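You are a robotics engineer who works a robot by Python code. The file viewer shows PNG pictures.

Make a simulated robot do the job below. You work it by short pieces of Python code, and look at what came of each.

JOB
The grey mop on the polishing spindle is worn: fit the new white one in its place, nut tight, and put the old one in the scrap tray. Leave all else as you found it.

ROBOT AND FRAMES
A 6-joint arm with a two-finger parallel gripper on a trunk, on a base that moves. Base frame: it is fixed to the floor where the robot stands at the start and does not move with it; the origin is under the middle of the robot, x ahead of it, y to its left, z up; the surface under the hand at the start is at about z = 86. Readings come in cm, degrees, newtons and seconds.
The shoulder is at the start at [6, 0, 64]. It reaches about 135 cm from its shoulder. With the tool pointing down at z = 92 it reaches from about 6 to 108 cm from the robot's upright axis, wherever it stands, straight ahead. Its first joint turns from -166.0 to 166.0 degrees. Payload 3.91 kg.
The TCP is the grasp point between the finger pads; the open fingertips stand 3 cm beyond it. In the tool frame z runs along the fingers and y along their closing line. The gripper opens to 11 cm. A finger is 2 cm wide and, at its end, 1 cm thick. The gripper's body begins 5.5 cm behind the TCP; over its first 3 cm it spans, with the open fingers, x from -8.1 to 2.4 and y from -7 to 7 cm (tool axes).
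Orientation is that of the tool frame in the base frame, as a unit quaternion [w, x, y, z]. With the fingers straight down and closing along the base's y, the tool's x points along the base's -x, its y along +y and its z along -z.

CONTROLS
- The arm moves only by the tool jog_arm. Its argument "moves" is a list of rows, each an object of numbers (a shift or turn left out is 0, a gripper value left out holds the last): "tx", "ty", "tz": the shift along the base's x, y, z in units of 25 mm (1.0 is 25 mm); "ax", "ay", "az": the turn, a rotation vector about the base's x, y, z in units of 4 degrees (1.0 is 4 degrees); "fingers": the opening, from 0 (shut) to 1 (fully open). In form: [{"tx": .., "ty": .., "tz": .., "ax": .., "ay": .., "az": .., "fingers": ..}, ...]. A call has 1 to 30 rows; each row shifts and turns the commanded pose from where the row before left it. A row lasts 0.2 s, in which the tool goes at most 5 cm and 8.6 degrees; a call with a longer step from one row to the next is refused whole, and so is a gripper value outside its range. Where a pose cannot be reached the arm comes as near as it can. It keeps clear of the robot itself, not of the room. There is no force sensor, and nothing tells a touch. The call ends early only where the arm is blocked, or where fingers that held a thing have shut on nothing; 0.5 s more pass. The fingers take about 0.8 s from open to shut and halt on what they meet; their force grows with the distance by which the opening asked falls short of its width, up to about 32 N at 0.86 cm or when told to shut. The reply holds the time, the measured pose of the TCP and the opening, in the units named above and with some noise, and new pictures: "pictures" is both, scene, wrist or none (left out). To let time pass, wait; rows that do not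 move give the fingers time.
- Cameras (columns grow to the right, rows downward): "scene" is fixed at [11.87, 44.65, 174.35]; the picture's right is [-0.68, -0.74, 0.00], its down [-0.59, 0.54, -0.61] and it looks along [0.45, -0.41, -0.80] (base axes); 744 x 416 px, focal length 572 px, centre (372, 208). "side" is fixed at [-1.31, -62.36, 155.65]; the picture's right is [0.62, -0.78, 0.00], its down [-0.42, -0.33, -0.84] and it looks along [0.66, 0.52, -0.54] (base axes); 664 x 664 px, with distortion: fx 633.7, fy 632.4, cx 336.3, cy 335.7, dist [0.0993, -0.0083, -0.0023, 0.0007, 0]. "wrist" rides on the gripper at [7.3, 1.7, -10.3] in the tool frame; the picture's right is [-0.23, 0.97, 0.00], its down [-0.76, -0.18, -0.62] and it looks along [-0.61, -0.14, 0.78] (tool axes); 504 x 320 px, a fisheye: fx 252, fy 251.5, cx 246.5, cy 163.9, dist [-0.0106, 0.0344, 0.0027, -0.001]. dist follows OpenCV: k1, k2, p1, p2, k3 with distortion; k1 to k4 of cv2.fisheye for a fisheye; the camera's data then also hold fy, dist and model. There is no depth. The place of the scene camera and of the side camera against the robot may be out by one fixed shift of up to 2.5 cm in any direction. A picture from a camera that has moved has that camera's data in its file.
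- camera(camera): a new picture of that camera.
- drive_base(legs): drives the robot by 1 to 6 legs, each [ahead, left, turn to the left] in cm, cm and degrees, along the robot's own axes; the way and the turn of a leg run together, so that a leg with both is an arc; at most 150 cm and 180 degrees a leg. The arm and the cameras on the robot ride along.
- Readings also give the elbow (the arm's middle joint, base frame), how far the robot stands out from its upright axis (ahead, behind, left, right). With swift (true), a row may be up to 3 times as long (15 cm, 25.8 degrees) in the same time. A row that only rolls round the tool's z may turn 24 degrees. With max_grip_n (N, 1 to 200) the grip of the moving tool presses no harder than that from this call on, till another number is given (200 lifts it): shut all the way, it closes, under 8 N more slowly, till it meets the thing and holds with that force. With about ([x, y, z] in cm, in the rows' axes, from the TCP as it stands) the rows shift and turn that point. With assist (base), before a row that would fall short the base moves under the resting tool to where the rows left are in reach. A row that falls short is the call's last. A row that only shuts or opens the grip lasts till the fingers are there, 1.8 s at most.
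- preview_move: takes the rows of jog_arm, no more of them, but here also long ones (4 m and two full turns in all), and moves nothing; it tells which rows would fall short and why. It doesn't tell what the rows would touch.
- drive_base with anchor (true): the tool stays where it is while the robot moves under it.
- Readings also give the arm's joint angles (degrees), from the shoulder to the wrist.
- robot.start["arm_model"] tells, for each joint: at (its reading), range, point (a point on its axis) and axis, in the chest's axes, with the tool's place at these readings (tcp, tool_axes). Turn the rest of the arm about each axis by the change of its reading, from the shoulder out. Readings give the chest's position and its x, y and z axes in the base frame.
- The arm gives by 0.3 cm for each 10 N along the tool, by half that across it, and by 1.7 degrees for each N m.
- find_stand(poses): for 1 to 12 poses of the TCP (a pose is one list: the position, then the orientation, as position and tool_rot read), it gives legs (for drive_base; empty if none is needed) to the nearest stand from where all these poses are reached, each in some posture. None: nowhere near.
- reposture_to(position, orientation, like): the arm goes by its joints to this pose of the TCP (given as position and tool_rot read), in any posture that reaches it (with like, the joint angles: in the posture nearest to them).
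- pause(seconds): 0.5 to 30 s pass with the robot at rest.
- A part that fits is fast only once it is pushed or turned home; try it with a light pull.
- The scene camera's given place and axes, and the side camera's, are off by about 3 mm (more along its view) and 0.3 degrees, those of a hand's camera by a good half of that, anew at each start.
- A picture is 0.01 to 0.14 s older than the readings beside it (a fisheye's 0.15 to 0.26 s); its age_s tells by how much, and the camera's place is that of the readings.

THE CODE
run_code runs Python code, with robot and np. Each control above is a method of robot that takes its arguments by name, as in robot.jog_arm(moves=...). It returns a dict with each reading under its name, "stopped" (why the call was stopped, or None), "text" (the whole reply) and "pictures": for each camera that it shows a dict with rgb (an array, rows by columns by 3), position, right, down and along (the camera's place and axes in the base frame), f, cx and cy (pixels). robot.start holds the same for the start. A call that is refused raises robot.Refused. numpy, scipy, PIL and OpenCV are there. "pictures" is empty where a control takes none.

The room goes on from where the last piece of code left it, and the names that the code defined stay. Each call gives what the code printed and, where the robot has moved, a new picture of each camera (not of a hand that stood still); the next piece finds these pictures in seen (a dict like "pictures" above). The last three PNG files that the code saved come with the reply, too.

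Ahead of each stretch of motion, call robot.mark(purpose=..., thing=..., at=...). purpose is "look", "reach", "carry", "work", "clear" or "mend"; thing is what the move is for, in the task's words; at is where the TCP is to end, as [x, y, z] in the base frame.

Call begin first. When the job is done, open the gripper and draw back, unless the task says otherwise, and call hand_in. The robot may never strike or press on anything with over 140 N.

Request:
begin()

```text
The code runs in /workdir/runs/start0.
clock: 0.0
position: [59.24, -2.52, 123.46]
tool_rot: [-0.001, 0.0, 1.0, 0.0]
width: 10.98
joint angles: [2.8, -2.4, 0.0, 75.0, 0.0, 107.3, -2.8]
elbow: [8.17, -0.05, 123.37]
robot x, y, heading: [0.25, 0.04, 0.2]
stands out: [71.6, 30.5, 30.5, 30.5]
chest position: [6.19, 0.09, 63.82]
chest axes: [[1.0, 0.0, -0.0027], [0.0, 1.0, 0.0001], [0.0027, -0.0001, 1.0]]
at 0 s; pictures: scene, wrist, side
```

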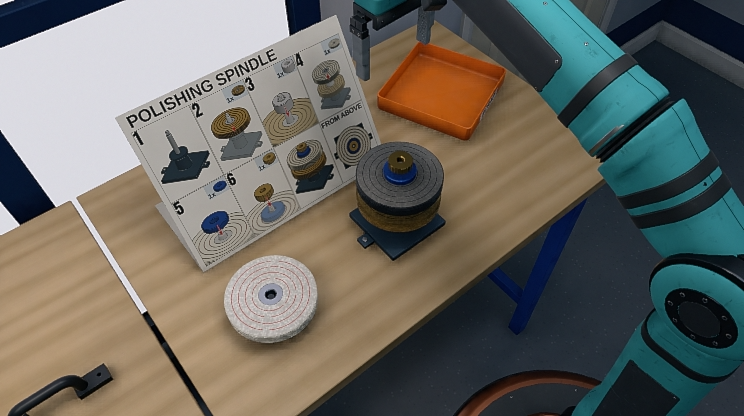

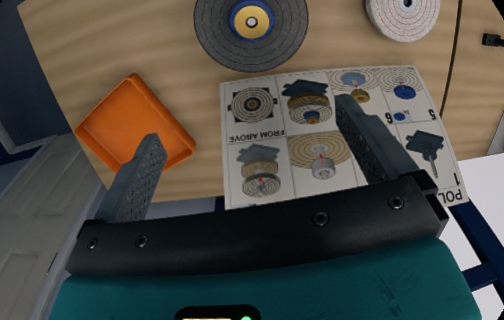

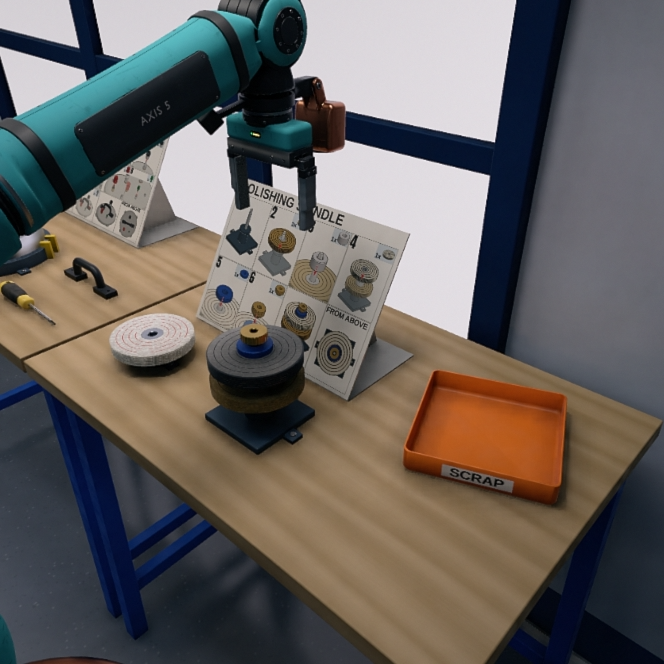

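```python
from PIL import Image
import cv2, json
print(robot.start.keys())
for k,v in robot.start['pictures'].items():
    print(k,{a:(b if a!='rgb' else b.shape) for a,b in v.items()})
print(robot.start['arm_model'])
P=robot.start['pictures']
def crop(p,box,s,name):
    im=Image.fromarray(p['rgb'] if isinstance(p,dict) else p).crop(box)
    im=im.resize((int(im.width*s),int(im.height*s)),Image.LANCZOS); im.save(name)
crop(P['scene'],(100,0,400,290),4,'a.png')
crop(P['scene'],(200,120,480,360),4,'b.png')
crop(P['side'],(90,170,420,470),4,'c.png')
```

```text
dict_keys(['stopped', 'text', 'clock', 'position', 'tool_rot', 'width', 'joint angles', 'elbow', 'robot x, y, heading', 'stands out', 'chest position', 'chest axes', 'pictures', 'arm_model'])
scene {'position': array([ 11.87,  44.65, 174.35]), 'right': array([-0.6759, -0.737 ,  0.    ]), 'down': array([-0.5866,  0.538 , -0.6053]), 'along': array([ 0.4461, -0.4091, -0.796 ]), 'f': 571.5, 'cx': 372.0, 'cy': 208.0, 'age_s': 0.083, 'rgb': (416, 744, 3)}
wrist {'position': array([ 52.01,  -0.81, 133.93]), 'right': array([0.2271, 0.9738, 0.0015]), 'down': array([ 0.7627, -0.1788,  0.6215]), 'along': array([ 0.6055, -0.1401, -0.7834]), 'f': 252.0, 'cx': 246.5, 'cy': 163.9, 'fy': 251.5, 'dist': array([-0.0106,  0.0344,  0.0027, -0.001 ]), 'model': 'fisheye', 'age_s': 0.239, 'rgb': (320, 504, 3)}
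side {'position': array([ -1.31, -62.36, 155.65]), 'right': array([ 0.6213, -0.7836,  0.    ]), 'down': array([-0.4208, -0.3337, -0.8436]), 'along': array([ 0.661 ,  0.5241, -0.537 ]), 'f': 633.7, 'cx': 336.3, 'cy': 335.7, 'fy': 632.4, 'dist': array([ 0.0993, -0.0083, -0.0023,  0.0007,  0.    ]), 'model': 'radial', 'age_s': 0.067, 'rgb': (664, 664, 3)}
{'at': [2.76, -2.35, 0.0, 75.0, 0.0, 107.26, -2.76], 'range': [[-164.0, 164.0], [-84.0, 118.0], [0.0, 0.0], [2.0, 147.0], [-164.0, 164.0], [-115.0, 115.0], [-172.0, 172.0]], 'point': [[-0.13, 0.0, -14.93], [-0.17, 0.01, 0.07], [-0.95, 0.04, 17.84], [1.85, -0.09, 59.49], [17.14, -0.83, 69.17], [52.58, -2.54, 80.37], [52.61, -2.54, 73.37]], 'axis': [[0.0027, -0.0001, -1.0], [0.0481, 0.9988, 0.0], [0.0, 0.0, 0.0], [0.0481, 0.9988, 0.0], [0.9526, -0.0459, 0.3009], [0.0481, 0.9988, 0.0001], [0.0044, -0.0001, -1.0]], 'slides': [False, False, False, False, False, False, False], 'tcp': [52.67, -2.54, 59.87], 'tool_axes': [[-1.0, 0.0, -0.0044], [0.0, 1.0, -0.0001], [0.0044, -0.0001, -1.0]]}
at 0 s; pictures: a.png, b.png, c.png
```

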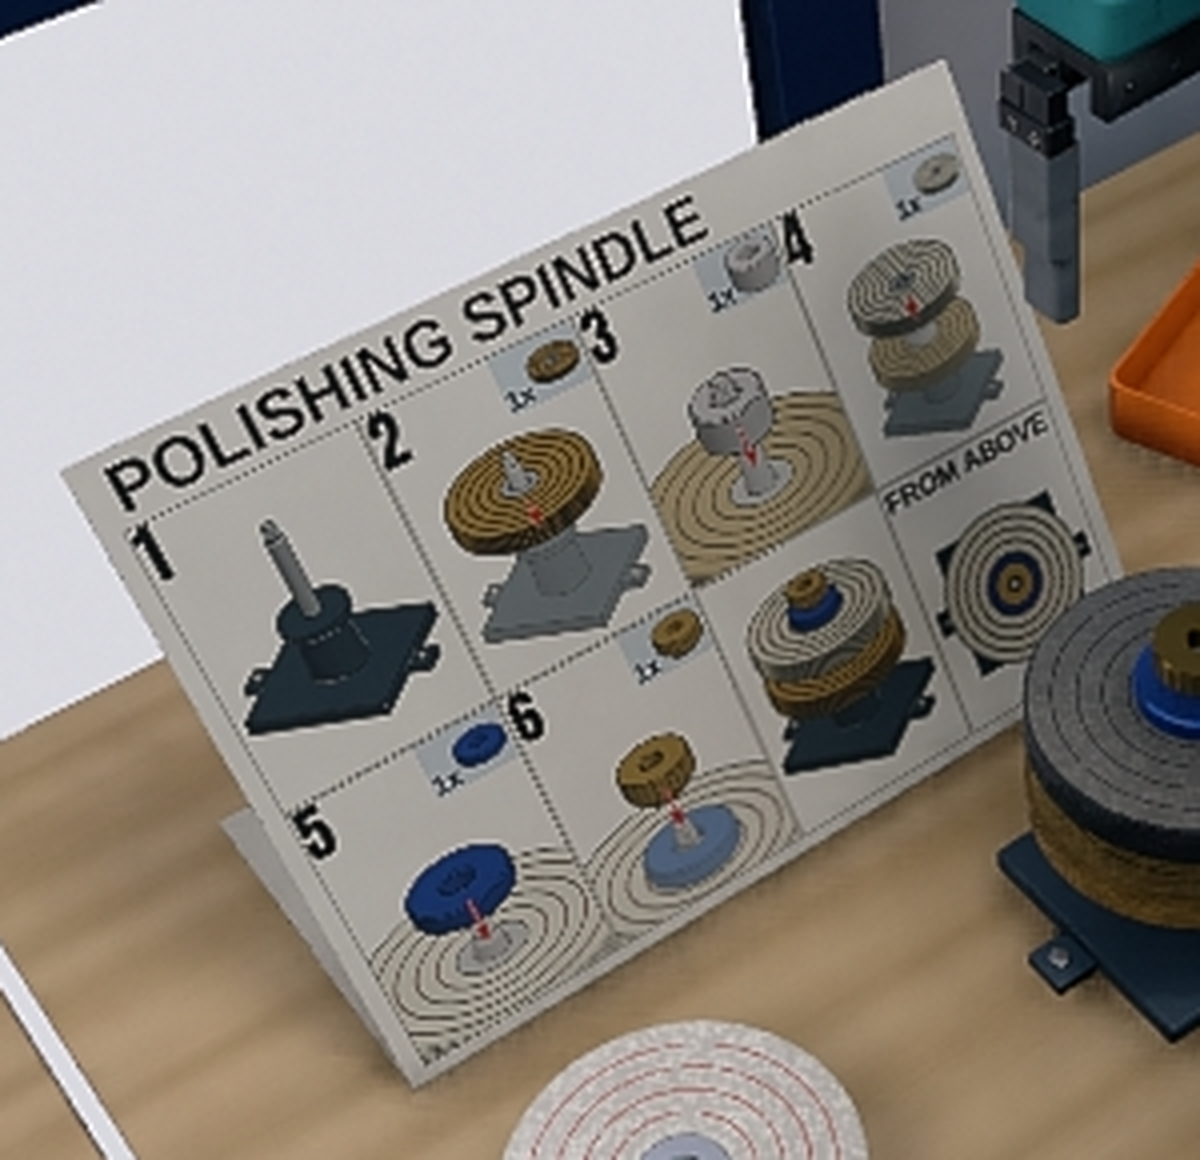

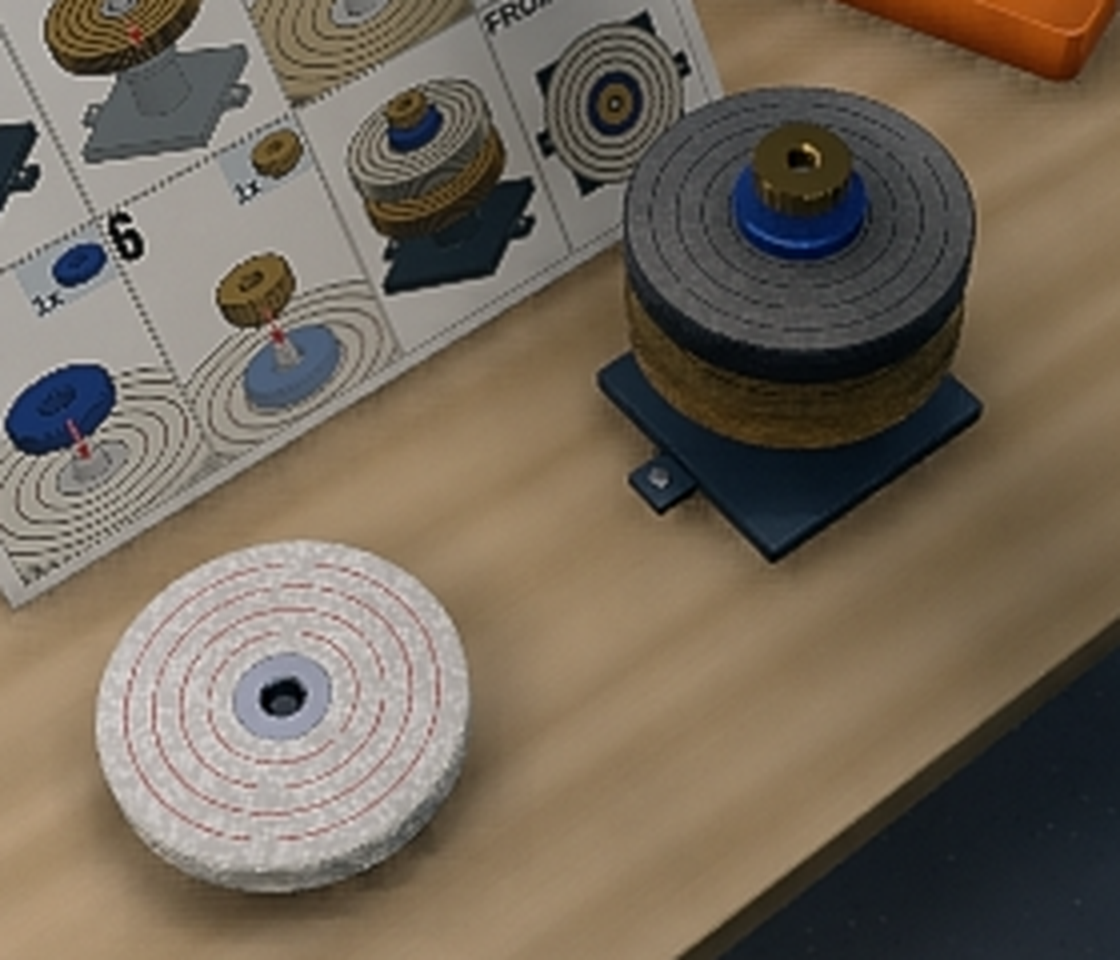

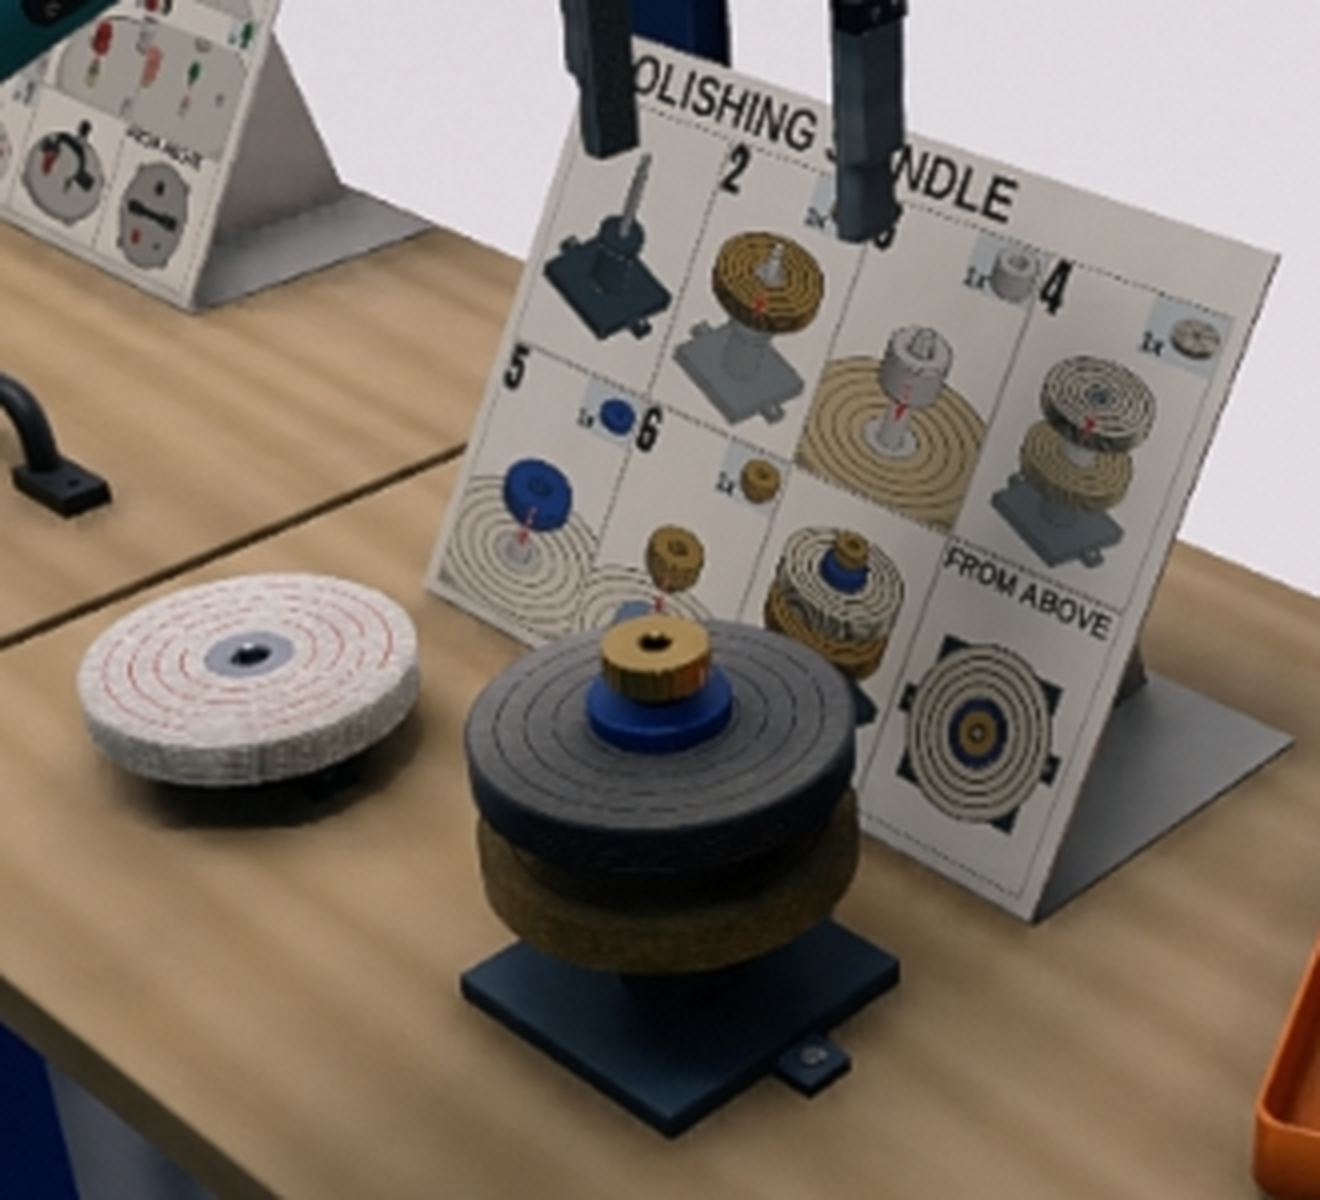

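```python
from scipy.spatial.transform import Rotation as Rot
from scipy.optimize import least_squares
def camR(p): return np.array([p['right'],p['down'],p['along']],float)
def proj(p,X,shift=(0,0,0)):
    X=np.atleast_2d(np.array(X,float))
    c=(X-(np.array(p['position'])+np.array(shift)))@camR(p).T
    x=c[:,0]/c[:,2]; y=c[:,1]/c[:,2]
    m=p.get('model'); fy=p.get('fy',p['f'])
    if m=='fisheye':
        r=np.hypot(c[:,0],c[:,1]); th=np.arctan2(r,c[:,2]); k=p['dist']
        td=th*(1+k[0]*th**2+k[1]*th**4+k[2]*th**6+k[3]*th**8)
        x=c[:,0]/np.maximum(r,1e-9)*td; y=c[:,1]/np.maximum(r,1e-9)*td
    elif m=='radial':
        k1,k2,p1,p2,k3=p['dist']; r2=x*x+y*y; d=1+k1*r2+k2*r2**2+k3*r2**3
        x,y=x*d+2*p1*x*y+p2*(r2+2*x*x), y*d+p1*(r2+2*y*y)+2*p2*x*y
    return np.stack([x*p['f']+p['cx'],y*fy+p['cy']],1)
def ray(p,uv):
    uv=np.atleast_2d(np.array(uv,float)); m=p.get('model'); fy=p.get('fy',p['f'])
    K=np.array([[p['f'],0,p['cx']],[0,fy,p['cy']],[0,0,1.]])
    if m=='fisheye':
        xd=(uv[:,0]-p['cx'])/p['f']; yd=(uv[:,1]-p['cy'])/fy; td=np.hypot(xd,yd); th=td.copy(); k=p['dist']
        for i in range(20):
            f=th*(1+k[0]*th**2+k[1]*th**4+k[2]*th**6+k[3]*th**8)-td
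            th-=f/(1+3*k[0]*th**2+5*k[1]*th**4+7*k[2]*th**6+9*k[3]*th**8)
        s=np.sin(th)/np.maximum(td,1e-9); d=np.stack([xd*s,yd*s,np.cos(th)],1)
    else:
        n=cv2.undistortPoints(uv.reshape(-1,1,2),K,np.array(p['dist']) if m=='radial' else None).reshape(-1,2)
        d=np.c_[n,np.ones(len(n))]
    d=d@camR(p); return d/np.linalg.norm(d,axis=1,keepdims=True)
def onz(p,uv,z,shift=(0,0,0)):
    d=ray(p,uv); o=np.array(p['position'])+np.array(shift)
    return o+d*((z-o[2])/d[:,2])[:,None]
def tri(obs):
    A=np.zeros((3,3));b=np.zeros(3);L=[]
    for o in obs:
        p,uv=o[:2]; sh=o[2] if len(o)>2 else (0,0,0)
        d=ray(p,uv)[0]; c=np.array(p['position'])+np.array(sh); M=np.eye(3)-np.outer(d,d); A+=M; b+=M@c; L.append((M,c))
    X=np.linalg.solve(A,b); return X,[round(float(np.linalg.norm(M@(X-c))),2) for M,c in L]
def avg(cam,n=6):
    ps=[]
    for i in range(n):
        r=robot.camera(camera=cam); ps.append(r['pictures'][cam])
    p=dict(ps[-1]); p['rgb']=np.mean([q['rgb'].astype(float) for q in ps],0).round().astype(np.uint8)
    for k in ['position','right','down','along']: p[k]=np.mean([q[k] for q in ps],0)
    return p
from PIL import ImageDraw
def gcrop(p,box,s,name,gam=1.0,pts=None,step=10,grid=True):
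    a=p['rgb'] if isinstance(p,dict) else p
    a=(255*(a/255.)**gam).astype(np.uint8)
    im=Image.fromarray(a).crop(box); im=im.resize((int(im.width*s),int(im.height*s)),Image.BICUBIC)
    d=ImageDraw.Draw(im)
    if grid:
        for u in range((box[0]//step+1)*step,box[2],step):
            x=(u-box[0]+.5)*s; d.line([(x,0),(x,8)],fill=(255,255,0)); d.text((x+2,8),str(u),fill=(255,255,0))
            for v in range((box[1]//step+1)*step,box[3],step):
                y=(v-box[1]+.5)*s; d.ellipse([x-1,y-1,x+1,y+1],fill=(0,255,0))
        for v in range((box[1]//step+1)*step,box[3],step):
            y=(v-box[1]+.5)*s; d.line([(0,y),(8,y)],fill=(255,255,0)); d.text((10,y-5),str(v),fill=(255,255,0))
    if pts is not None:
        for u,v in pts:
            x=(u-box[0]+.5)*s;y=(v-box[1]+.5)*s; d.ellipse([x-1.3,y-1.3,x+1.3,y+1.3],fill=(255,0,0))
    im.save(name); return im
S0=avg('scene');D0=avg('side');W0=avg('wrist')
r=robot.camera(camera='wrist');print(r['text'])
gcrop(S0,(340,130,460,270),8,'a.png',.7)
gcrop(D0,(195,310,325,460),8,'b.png',.7)
gcrop(W0,(170,0,470,130),4,'c.png',.7)
```

```text
taken
at 0 s; pictures: a.png, b.png, c.png
```

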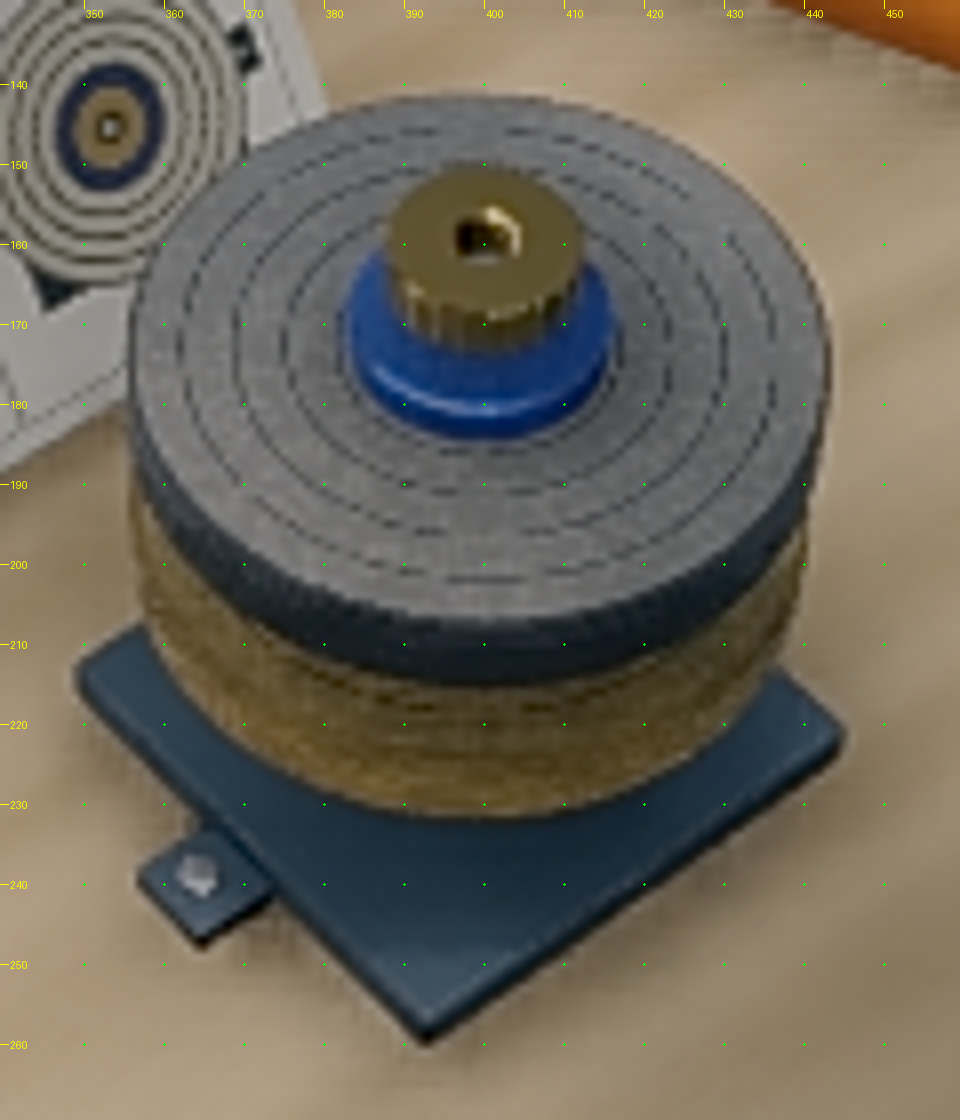

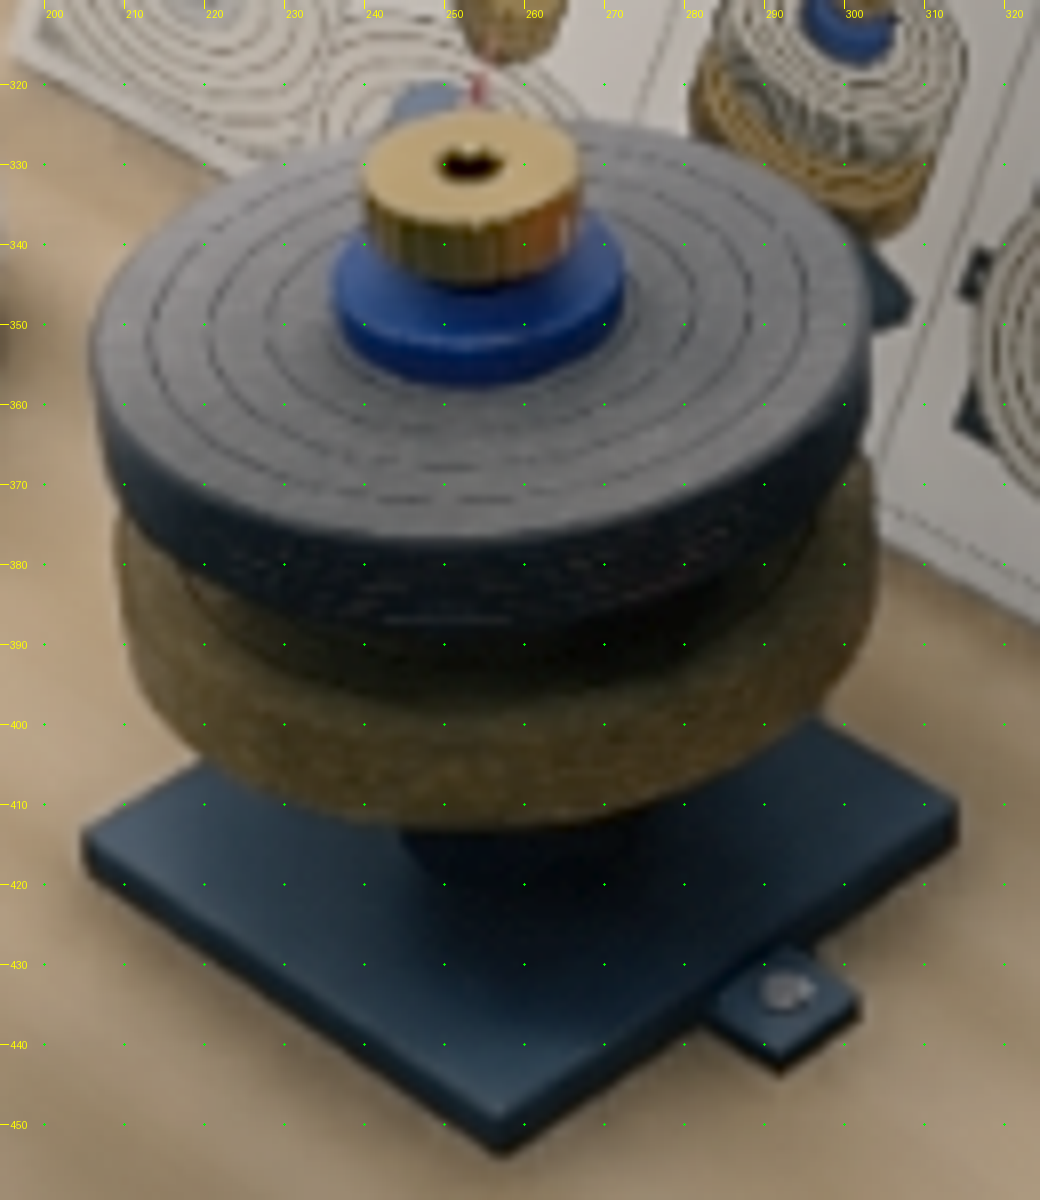

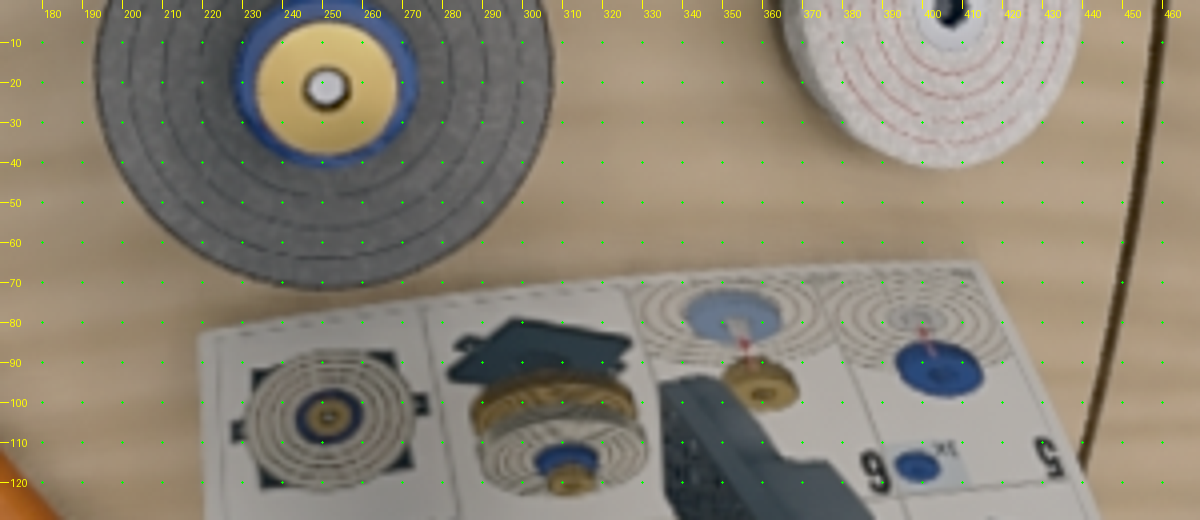

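```python
print(tri([(S0,(400.3,159.0)),(D0,(253.2,330))]))
print(tri([(S0,(400.3,159.0)),(D0,(253.2,330)),(W0,(251,21.6))]))
for z in (100,102,104): print(onz(W0,(251,21.6),z))
gcrop(S0,(210,240,330,360),8,'a.png',.7)
gcrop(D0,(95,300,215,390),9,'b.png',.5)
i1=gcrop(D0,(215,130,330,240),6,'c.png',.6)
i2=gcrop(S0,(340,0,450,110),6,'c.png',.6)
im=Image.new('RGB',(i1.width+i2.width,i1.height));im.paste(i1,(0,0));im.paste(i2,(i1.width,0));im.save('c.png')
```

```text
(array([ 55.2158553 ,  -1.45550743, 104.48738399]), [0.1, 0.1])
(array([ 55.19843785,  -1.2584072 , 104.49719446]), [0.22, 0.17, 0.28])
[[ 55.63208794  -1.01308879 100.        ]]
[[ 55.41858438  -1.00111774 102.        ]]
[[ 55.20508082  -0.9891467  104.        ]]
at 0 s; pictures: a.png, b.png, c.png
```

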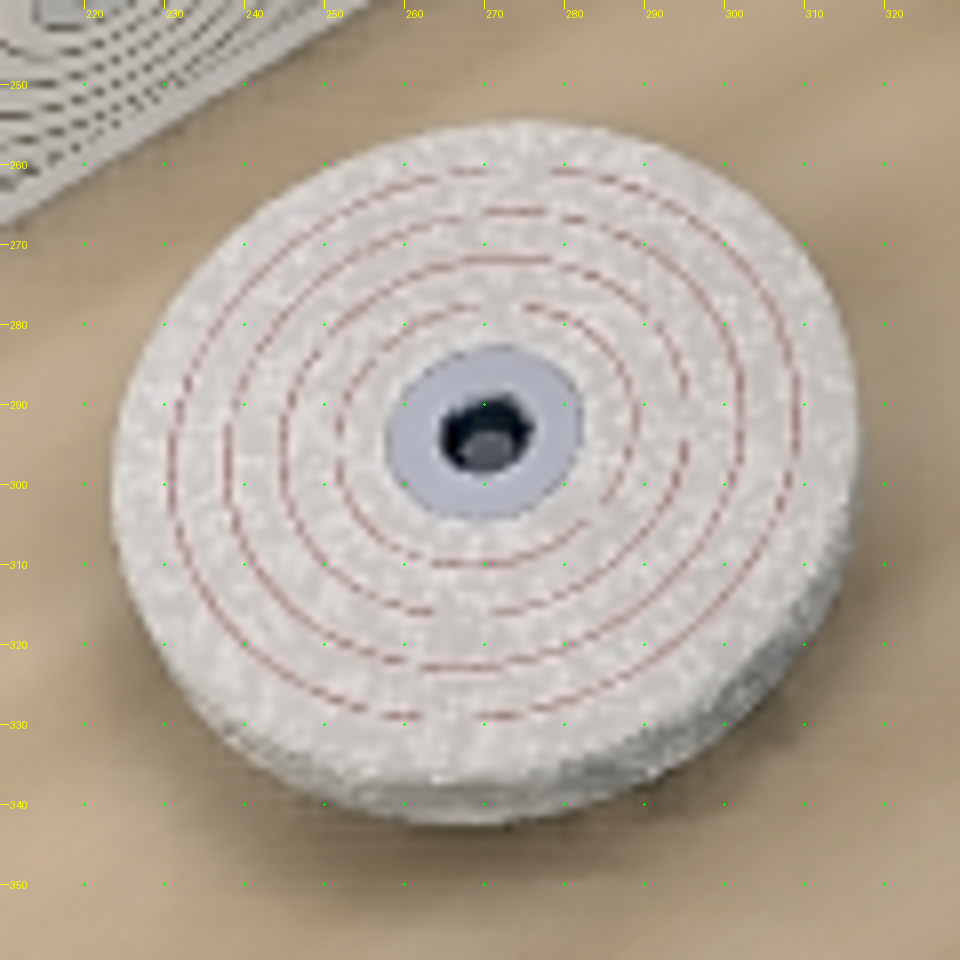

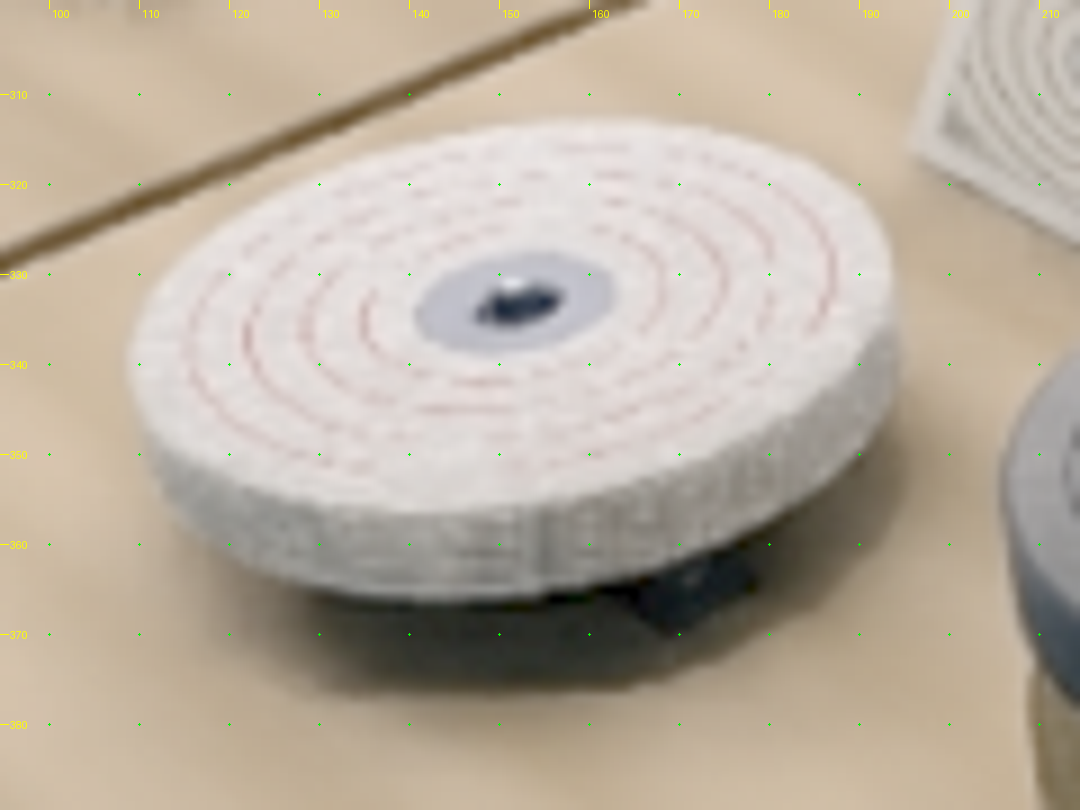

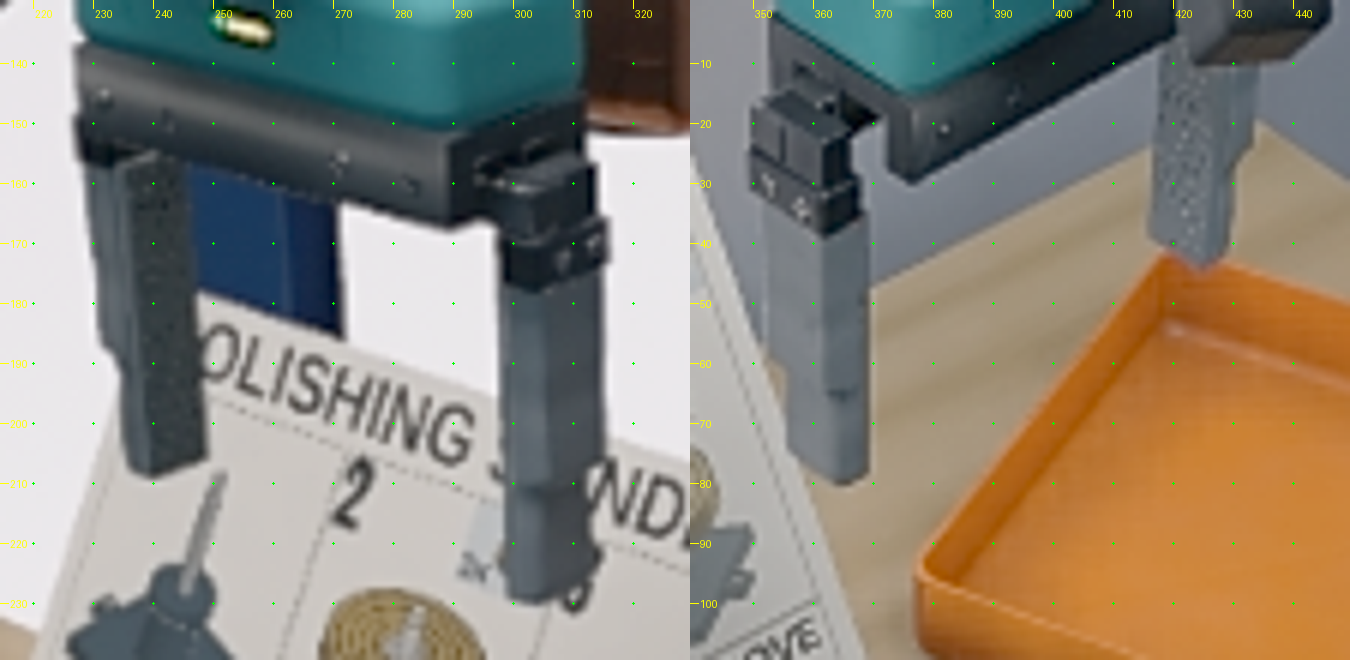

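```python
def qR(q): return Rot.from_quat([q[1],q[2],q[3],q[0]])
def Rq(R): x,y,z,w=R.as_quat(); return [w,x,y,z]
p0=np.array(robot.start['position']);R0=qR(robot.start['tool_rot'])
def fc(p,R,w,sx,sy,outer,z=3): return p+R.apply([sx,sy*(w/2+outer),z])
for nm,c in (('side',D0),('scene',S0),('wrist',W0)):
  for sy in (1,-1):
    for sx in (1,-1):
        for o in (0,1):
            X=fc(p0,R0,11,sx,sy,o); print(nm,X.round(1),proj(c,X).round(1))
print(tri([(S0,(270.1,293.5)),(D0,(151.8,333.2))]))
print(tri([(S0,(392.8,257.5)),(D0,(204.7,413.8))]))
print(tri([(S0,(445,220.7)),(D0,(257,449.5))]))
print(tri([(S0,(203.6,271)),(D0,(196,316.5))]))
gcrop(W0,(60,60,460,320),3,'a.png',.6,step=20)
```

```text
side [ 58.2   3.  120.5] [[238.4 217.4]]
side [ 58.2   4.  120.5] [[233.5 215.8]]
side [ 60.2   3.  120.5] [[248.2 213.4]]
side [ 60.2   4.  120.5] [[243.4 211.8]]
side [ 58.2  -8.  120.5] [[295.4 236.9]]
side [ 58.2  -9.  120.5] [[300.9 238.7]]
side [ 60.2  -8.  120.5] [[304.9 232.3]]
side [ 60.2  -9.  120.5] [[310.5 234.1]]
scene [ 58.2   3.  120.5] [[367.6  87.5]]
scene [ 58.2   4.  120.5] [[362.3  90.7]]
scene [ 60.2   3.  120.5] [[358.1  80.6]]
scene [ 60.2   4.  120.5] [[352.9  83.8]]
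scene [ 58.2  -8.  120.5] [[422.2  54.2]]
scene [ 58.2  -9.  120.5] [[426.9  51.3]]
scene [ 60.2  -8.  120.5] [[412.7  48. ]]
scene [ 60.2  -9.  120.5] [[417.4  45.2]]
wrist [ 58.2   3.  120.5] [[333.   90.9]]
wrist [ 58.2   4.  120.5] [[348.7  88.5]]
wrist [ 60.2   3.  120.5] [[334.6 119.8]]
wrist [ 60.2   4.  120.5] [[349.3 117.3]]
wrist [ 58.2  -8.  120.5] [[158.5 127.5]]
wrist [ 58.2  -9.  120.5] [[145.5 131. ]]
wrist [ 60.2  -8.  120.5] [[170.2 152. ]]
wrist [ 60.2  -9.  120.5] [[157.6 154.8]]
(array([55.90046273, 26.49875914, 92.59057564]), [0.12, 0.12])
(array([49.25151412,  5.29531389, 88.47443803]), [0.13, 0.13])
(array([48.51127036, -7.43270432, 88.41076175]), [0.16, 0.16])
(array([69.96680835, 31.38027254, 87.84522512]), [0.1, 0.1])
at 0 s; pictures: a.png
```

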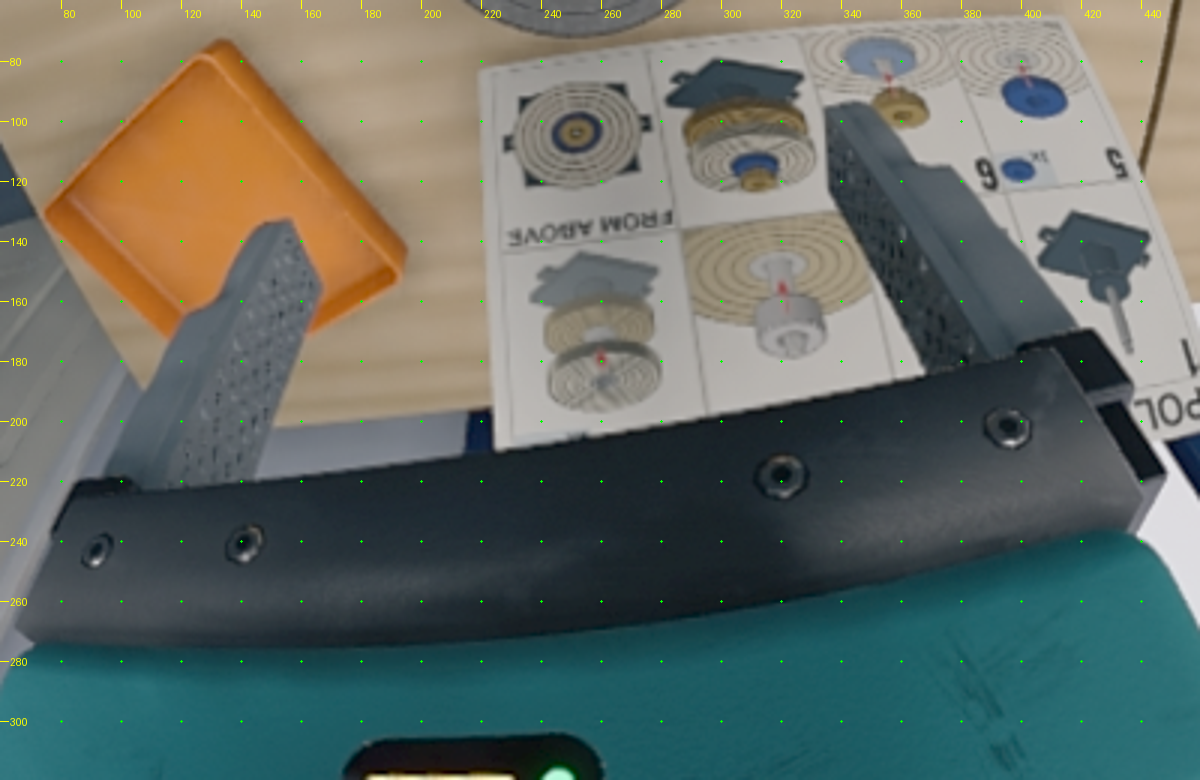

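```python
def cat(ims,name):
    im=Image.new('RGB',(sum(i.width for i in ims),max(i.height for i in ims)));x=0
    for i in ims: im.paste(i,(x,0)); x+=i.width
    im.save(name)
gcrop(D0,(300,220,590,520),4,'a.png',.7)
gcrop(S0,(320,0,520,160),6,'b.png',.7)
gcrop(D0,(180,0,380,240),5,'c.png',.55)
for uv in [(25,366),(200,510),(380,658)]: print('edge side',onz(D0,uv,87.6))
for uv in [(607,180),(450,305),(320,402)]: print('edge scene',onz(S0,uv,87.6))
```

```text
edge side [[39.05597243 42.02821702 87.6       ]]
edge side [[35.3804852  -9.16516332 87.6       ]]
edge side [[ 33.69631564 -40.70439828  87.6       ]]
edge scene [[ 34.16025188 -38.94943027  87.6       ]]
edge scene [[36.41501382  4.26673166 87.6       ]]
edge scene [[38.59069037 30.84125344 87.6       ]]
at 0 s; pictures: a.png, b.png, c.png
```

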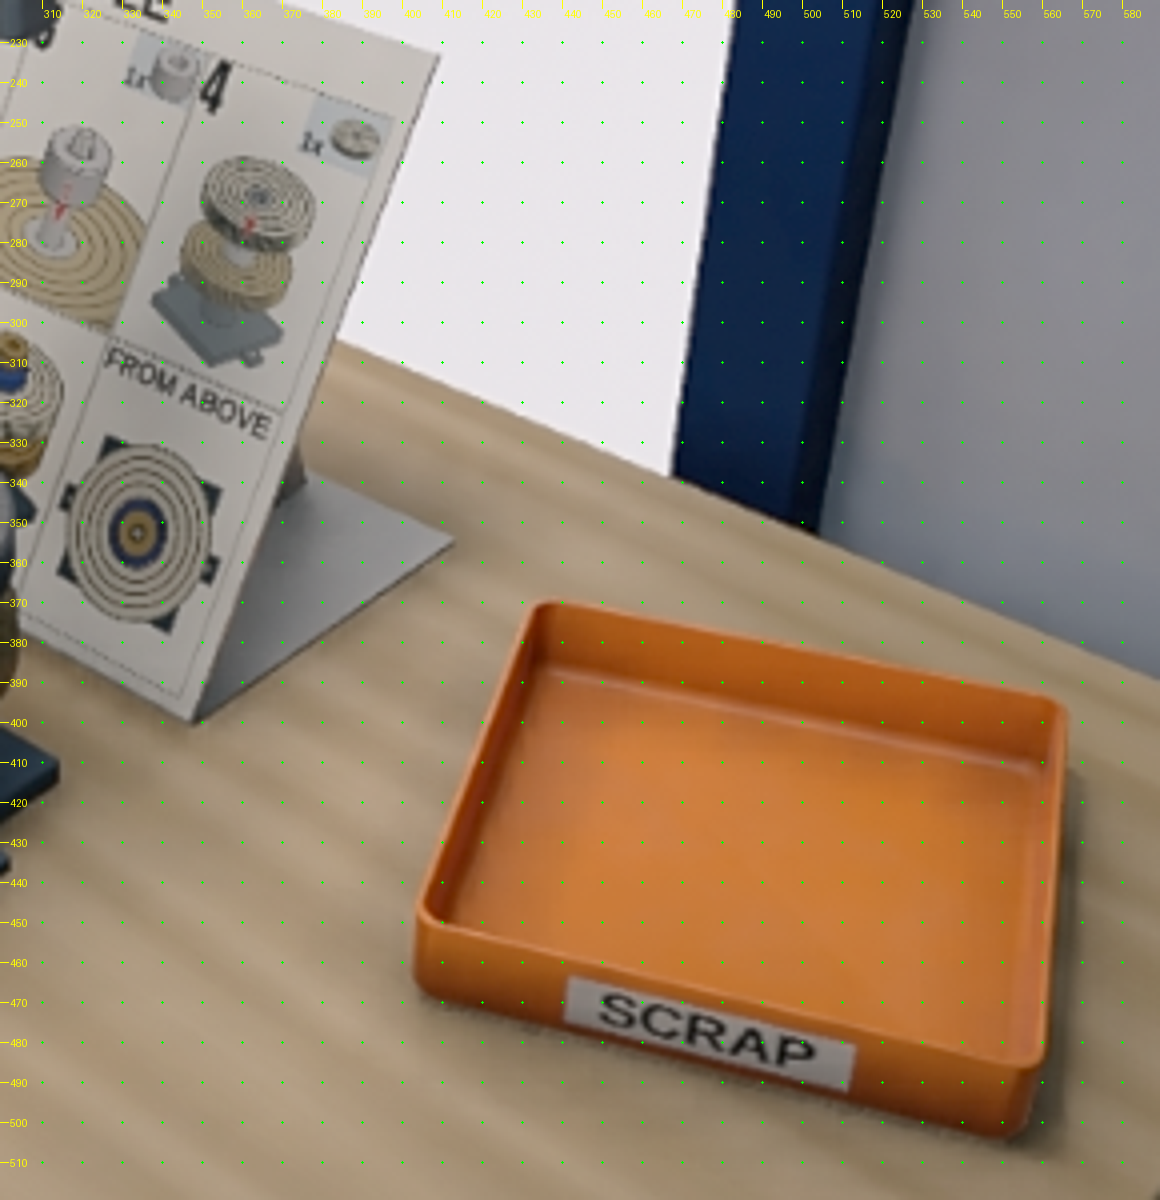

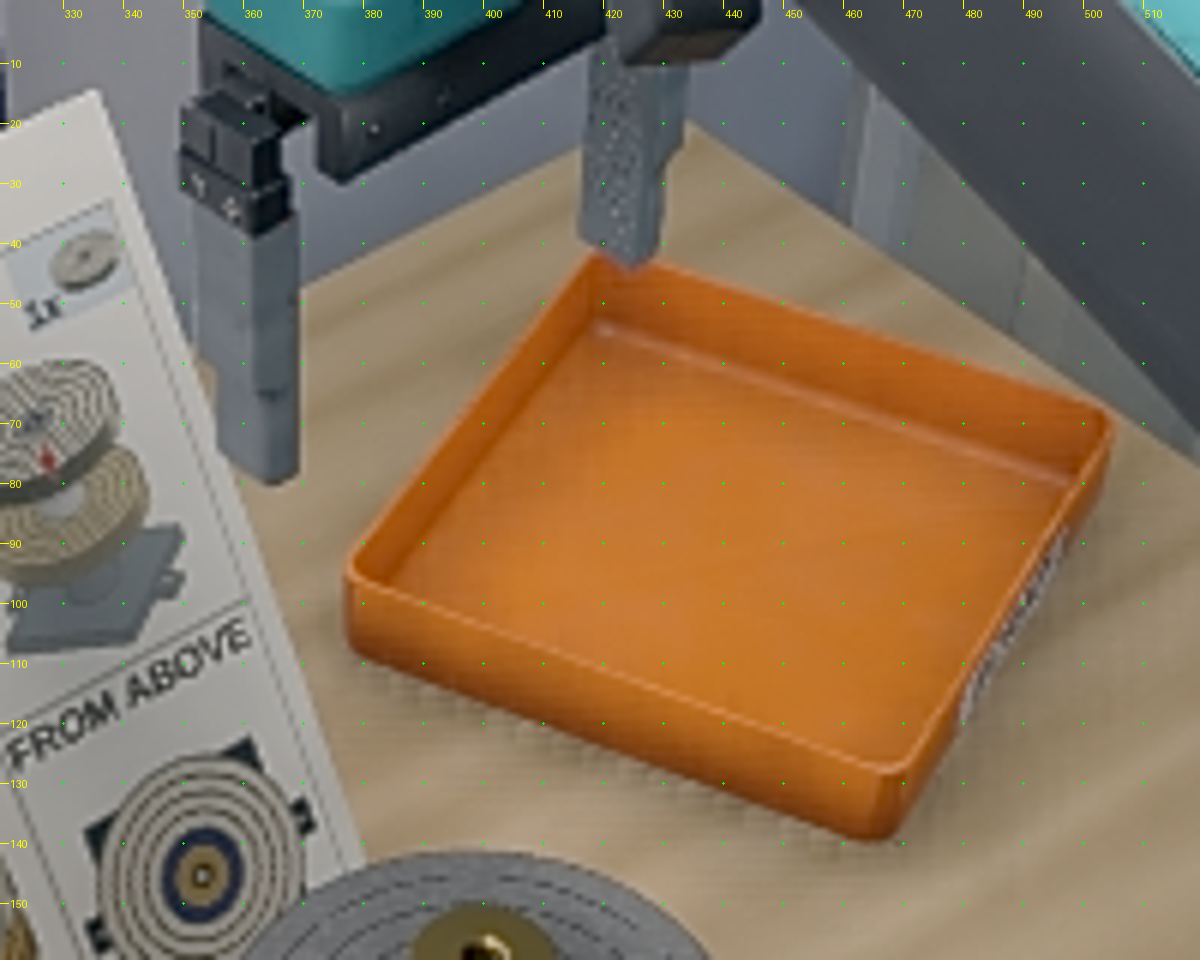

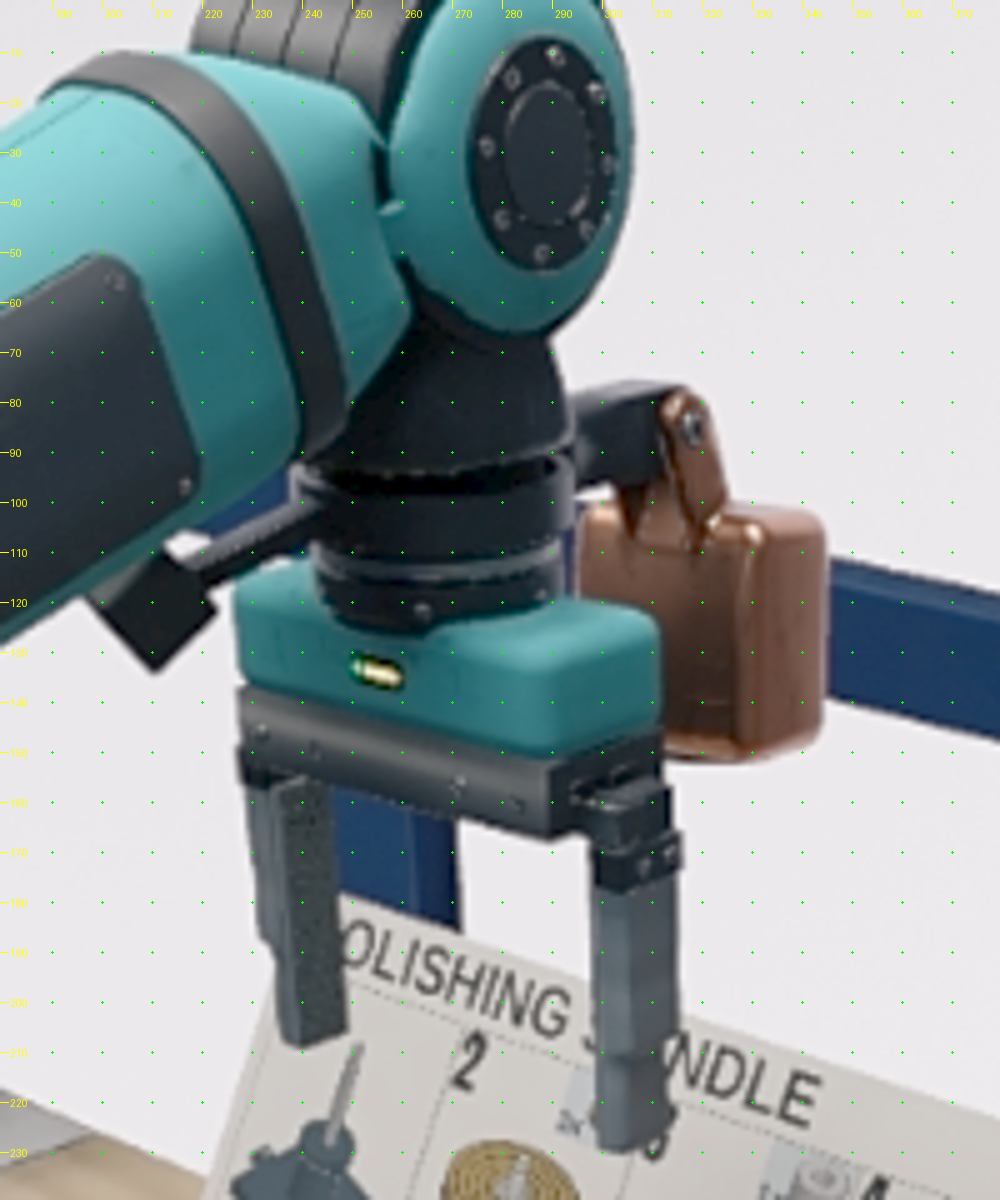

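```python
def adj(p,dp,dr):
    q=dict(p); R=Rot.from_rotvec(np.radians(dr)); q['position']=np.array(p['position'])+dp
    for k in ('right','down','along'): q[k]=R.apply(p[k])
    return q
def adjw(p,dp,dr):
    M=camR(p); return adj(p,np.array(dp)@M,np.array(dr)@M)
feat={
 'nut':[('S',(400.1,159.2)),('D',(253.4,330.1)),(W0,(251,21.6))],
 'white':[('S',(270.1,293.5)),('D',(151.8,333.1)),(W0,(406.8,2.0))],
 'above':[('S',(353.3,145.4)),('D',(333.8,352.8)),(W0,(251.7,103.6))],
 'cBL':[('S',(203.6,271)),('D',(196,316.5)),(W0,(413.5,64.3))],
 'cBR':[('D',(347.5,400.3)),(W0,(218.7,82.7))],
 'cTR':[('S',(335.6,14.2)),('D',(409.5,233)),(W0,(224.5,210))][:2],
 'pl1':[('S',(392.8,257.5)),('D',(204.7,413.8))],
 'pl2':[('S',(445,220.7)),('D',(257,449.5))],
 'blue5':[('S',(214.5,221.5)),('D',(224,293)),(W0,(404.3,91.7))],
 'blue1x':[('S',(219.3,185.7)),('D',(243.7,273)),(W0,(398.8,116))],
}
fing=[('D',(1,1,0),(238.8,208.8)),('D',(-1,1,0),(249,205.7)),('D',(1,-1,1),(302.5,230.5)),('D',(-1,-1,1),(312.3,226.5)),
      ('S',(1,1,1),(364.5,80.8)),('S',(-1,1,1),(355.5,74.5)),('S',(1,1,0),(369.3,78.2)),('S',(1,-1,0),(424.7,44.8)),('S',(-1,-1,0),(415.8,39)),
      (W0,(1,1,0),(334.4,94.8)),(W0,(1,-1,0),(156.3,132.3)),(W0,(-1,-1,0),(167,156))]
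names=list(feat)
def getcam(c,x):
    if isinstance(c,str):
        return adj(S0,x[0:3]+x[3:6],x[6:9]) if c=='S' else adj(D0,x[0:3]+x[9:12],x[12:15])
    return adjw(c,x[15:18],x[18:21])
def resid(x):
    r=[x[0:3]/2,x[3:6]/.25,x[6:9]/.2,x[9:12]/.25,x[12:15]/.2,x[15:18]/.13,x[18:21]/.12,[(x[21]-2.8)/.3]]
    for i,n in enumerate(names):
        for c,uv in feat[n]: r.append((proj(getcam(c,x),x[22+3*i:25+3*i])[0]-uv)/.5)
    for c,(sx,sy,o),uv in fing:
        r.append((proj(getcam(c,x),fc(p0,R0,11,sx,sy,o,x[21]))[0]-uv)/.8)
    return np.concatenate(r)
x0=np.zeros(22);x0[21]=2.8
x0=np.r_[x0,np.concatenate([tri([(getcam(c,x0),uv) for c,uv in feat[n]])[0] for n in names])]
sol=least_squares(resid,x0);X=sol.x
np.set_printoptions(suppress=True,precision=2,linewidth=150)
print(X[:21].reshape(-1,3),X[21],sol.cost); print(sol.fun[22:])
for i,n in enumerate(names): print(n,X[22+3*i:25+3*i])
print(np.sqrt(np.diag(np.linalg.inv(sol.jac.T@sol.jac)))[21:28])
def cS(p): return adj(p,X[0:3]+X[3:6],X[6:9])
def cD(p): return adj(p,X[0:3]+X[9:12],X[12:15])
def cW(p): return adjw(p,X[15:18],X[18:21])
```

```text
[[ 0.15  0.7  -0.79]
 [-0.14 -0.03  0.02]
 [ 0.02  0.09 -0.1 ]
 [ 0.14  0.04 -0.03]
 [-0.11  0.13 -0.05]
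 [ 0.04 -0.07 -0.01]
 [-0.05  0.05 -0.01]] 2.596719328374579 7.991032781867752
[-0.2   0.18 -0.56 -0.04 -0.41  0.38 -0.25 -0.13  0.88  0.25  0.56 -0.88 -0.05  0.26 -0.23 -0.04 -0.29  0.33  0.17  0.4  -0.27 -0.44 -0.5   0.46
 -0.29  0.14 -0.13  0.36 -0.06 -0.26 -0.12  0.21  0.    0.01  0.01 -0.01  0.14  0.28  0.18 -0.18  0.13 -0.01 -0.04  0.21  0.23  0.22  0.05 -0.46
 -0.16  0.76  0.5   0.18  0.41  0.51  0.11 -0.57  0.3  -0.13  0.13 -0.88  0.26  0.55 -0.42 -0.22  0.88 -0.2   0.24  0.04 -0.66 -0.39 -0.29 -0.4
 -0.5  -0.84  1.3   0.4 ]
nut [ 55.26  -0.95 103.44]
white [56.08 27.02 91.4 ]
above [70.9  -4.13 92.26]
cBL [70.07 31.92 86.7 ]
cBR [67.43 -9.89 86.63]
cTR [ 82.5  -10.83 112.68]
pl1 [49.28  5.79 87.44]
pl2 [48.49 -6.95 87.43]
blue5 [73.23 26.01 92.88]
blue1x [75.59 22.29 97.57]
[0.13 0.07 0.06 0.18 0.1  0.15 0.25]
at 0 s; pictures: none, as the robot has not moved
```

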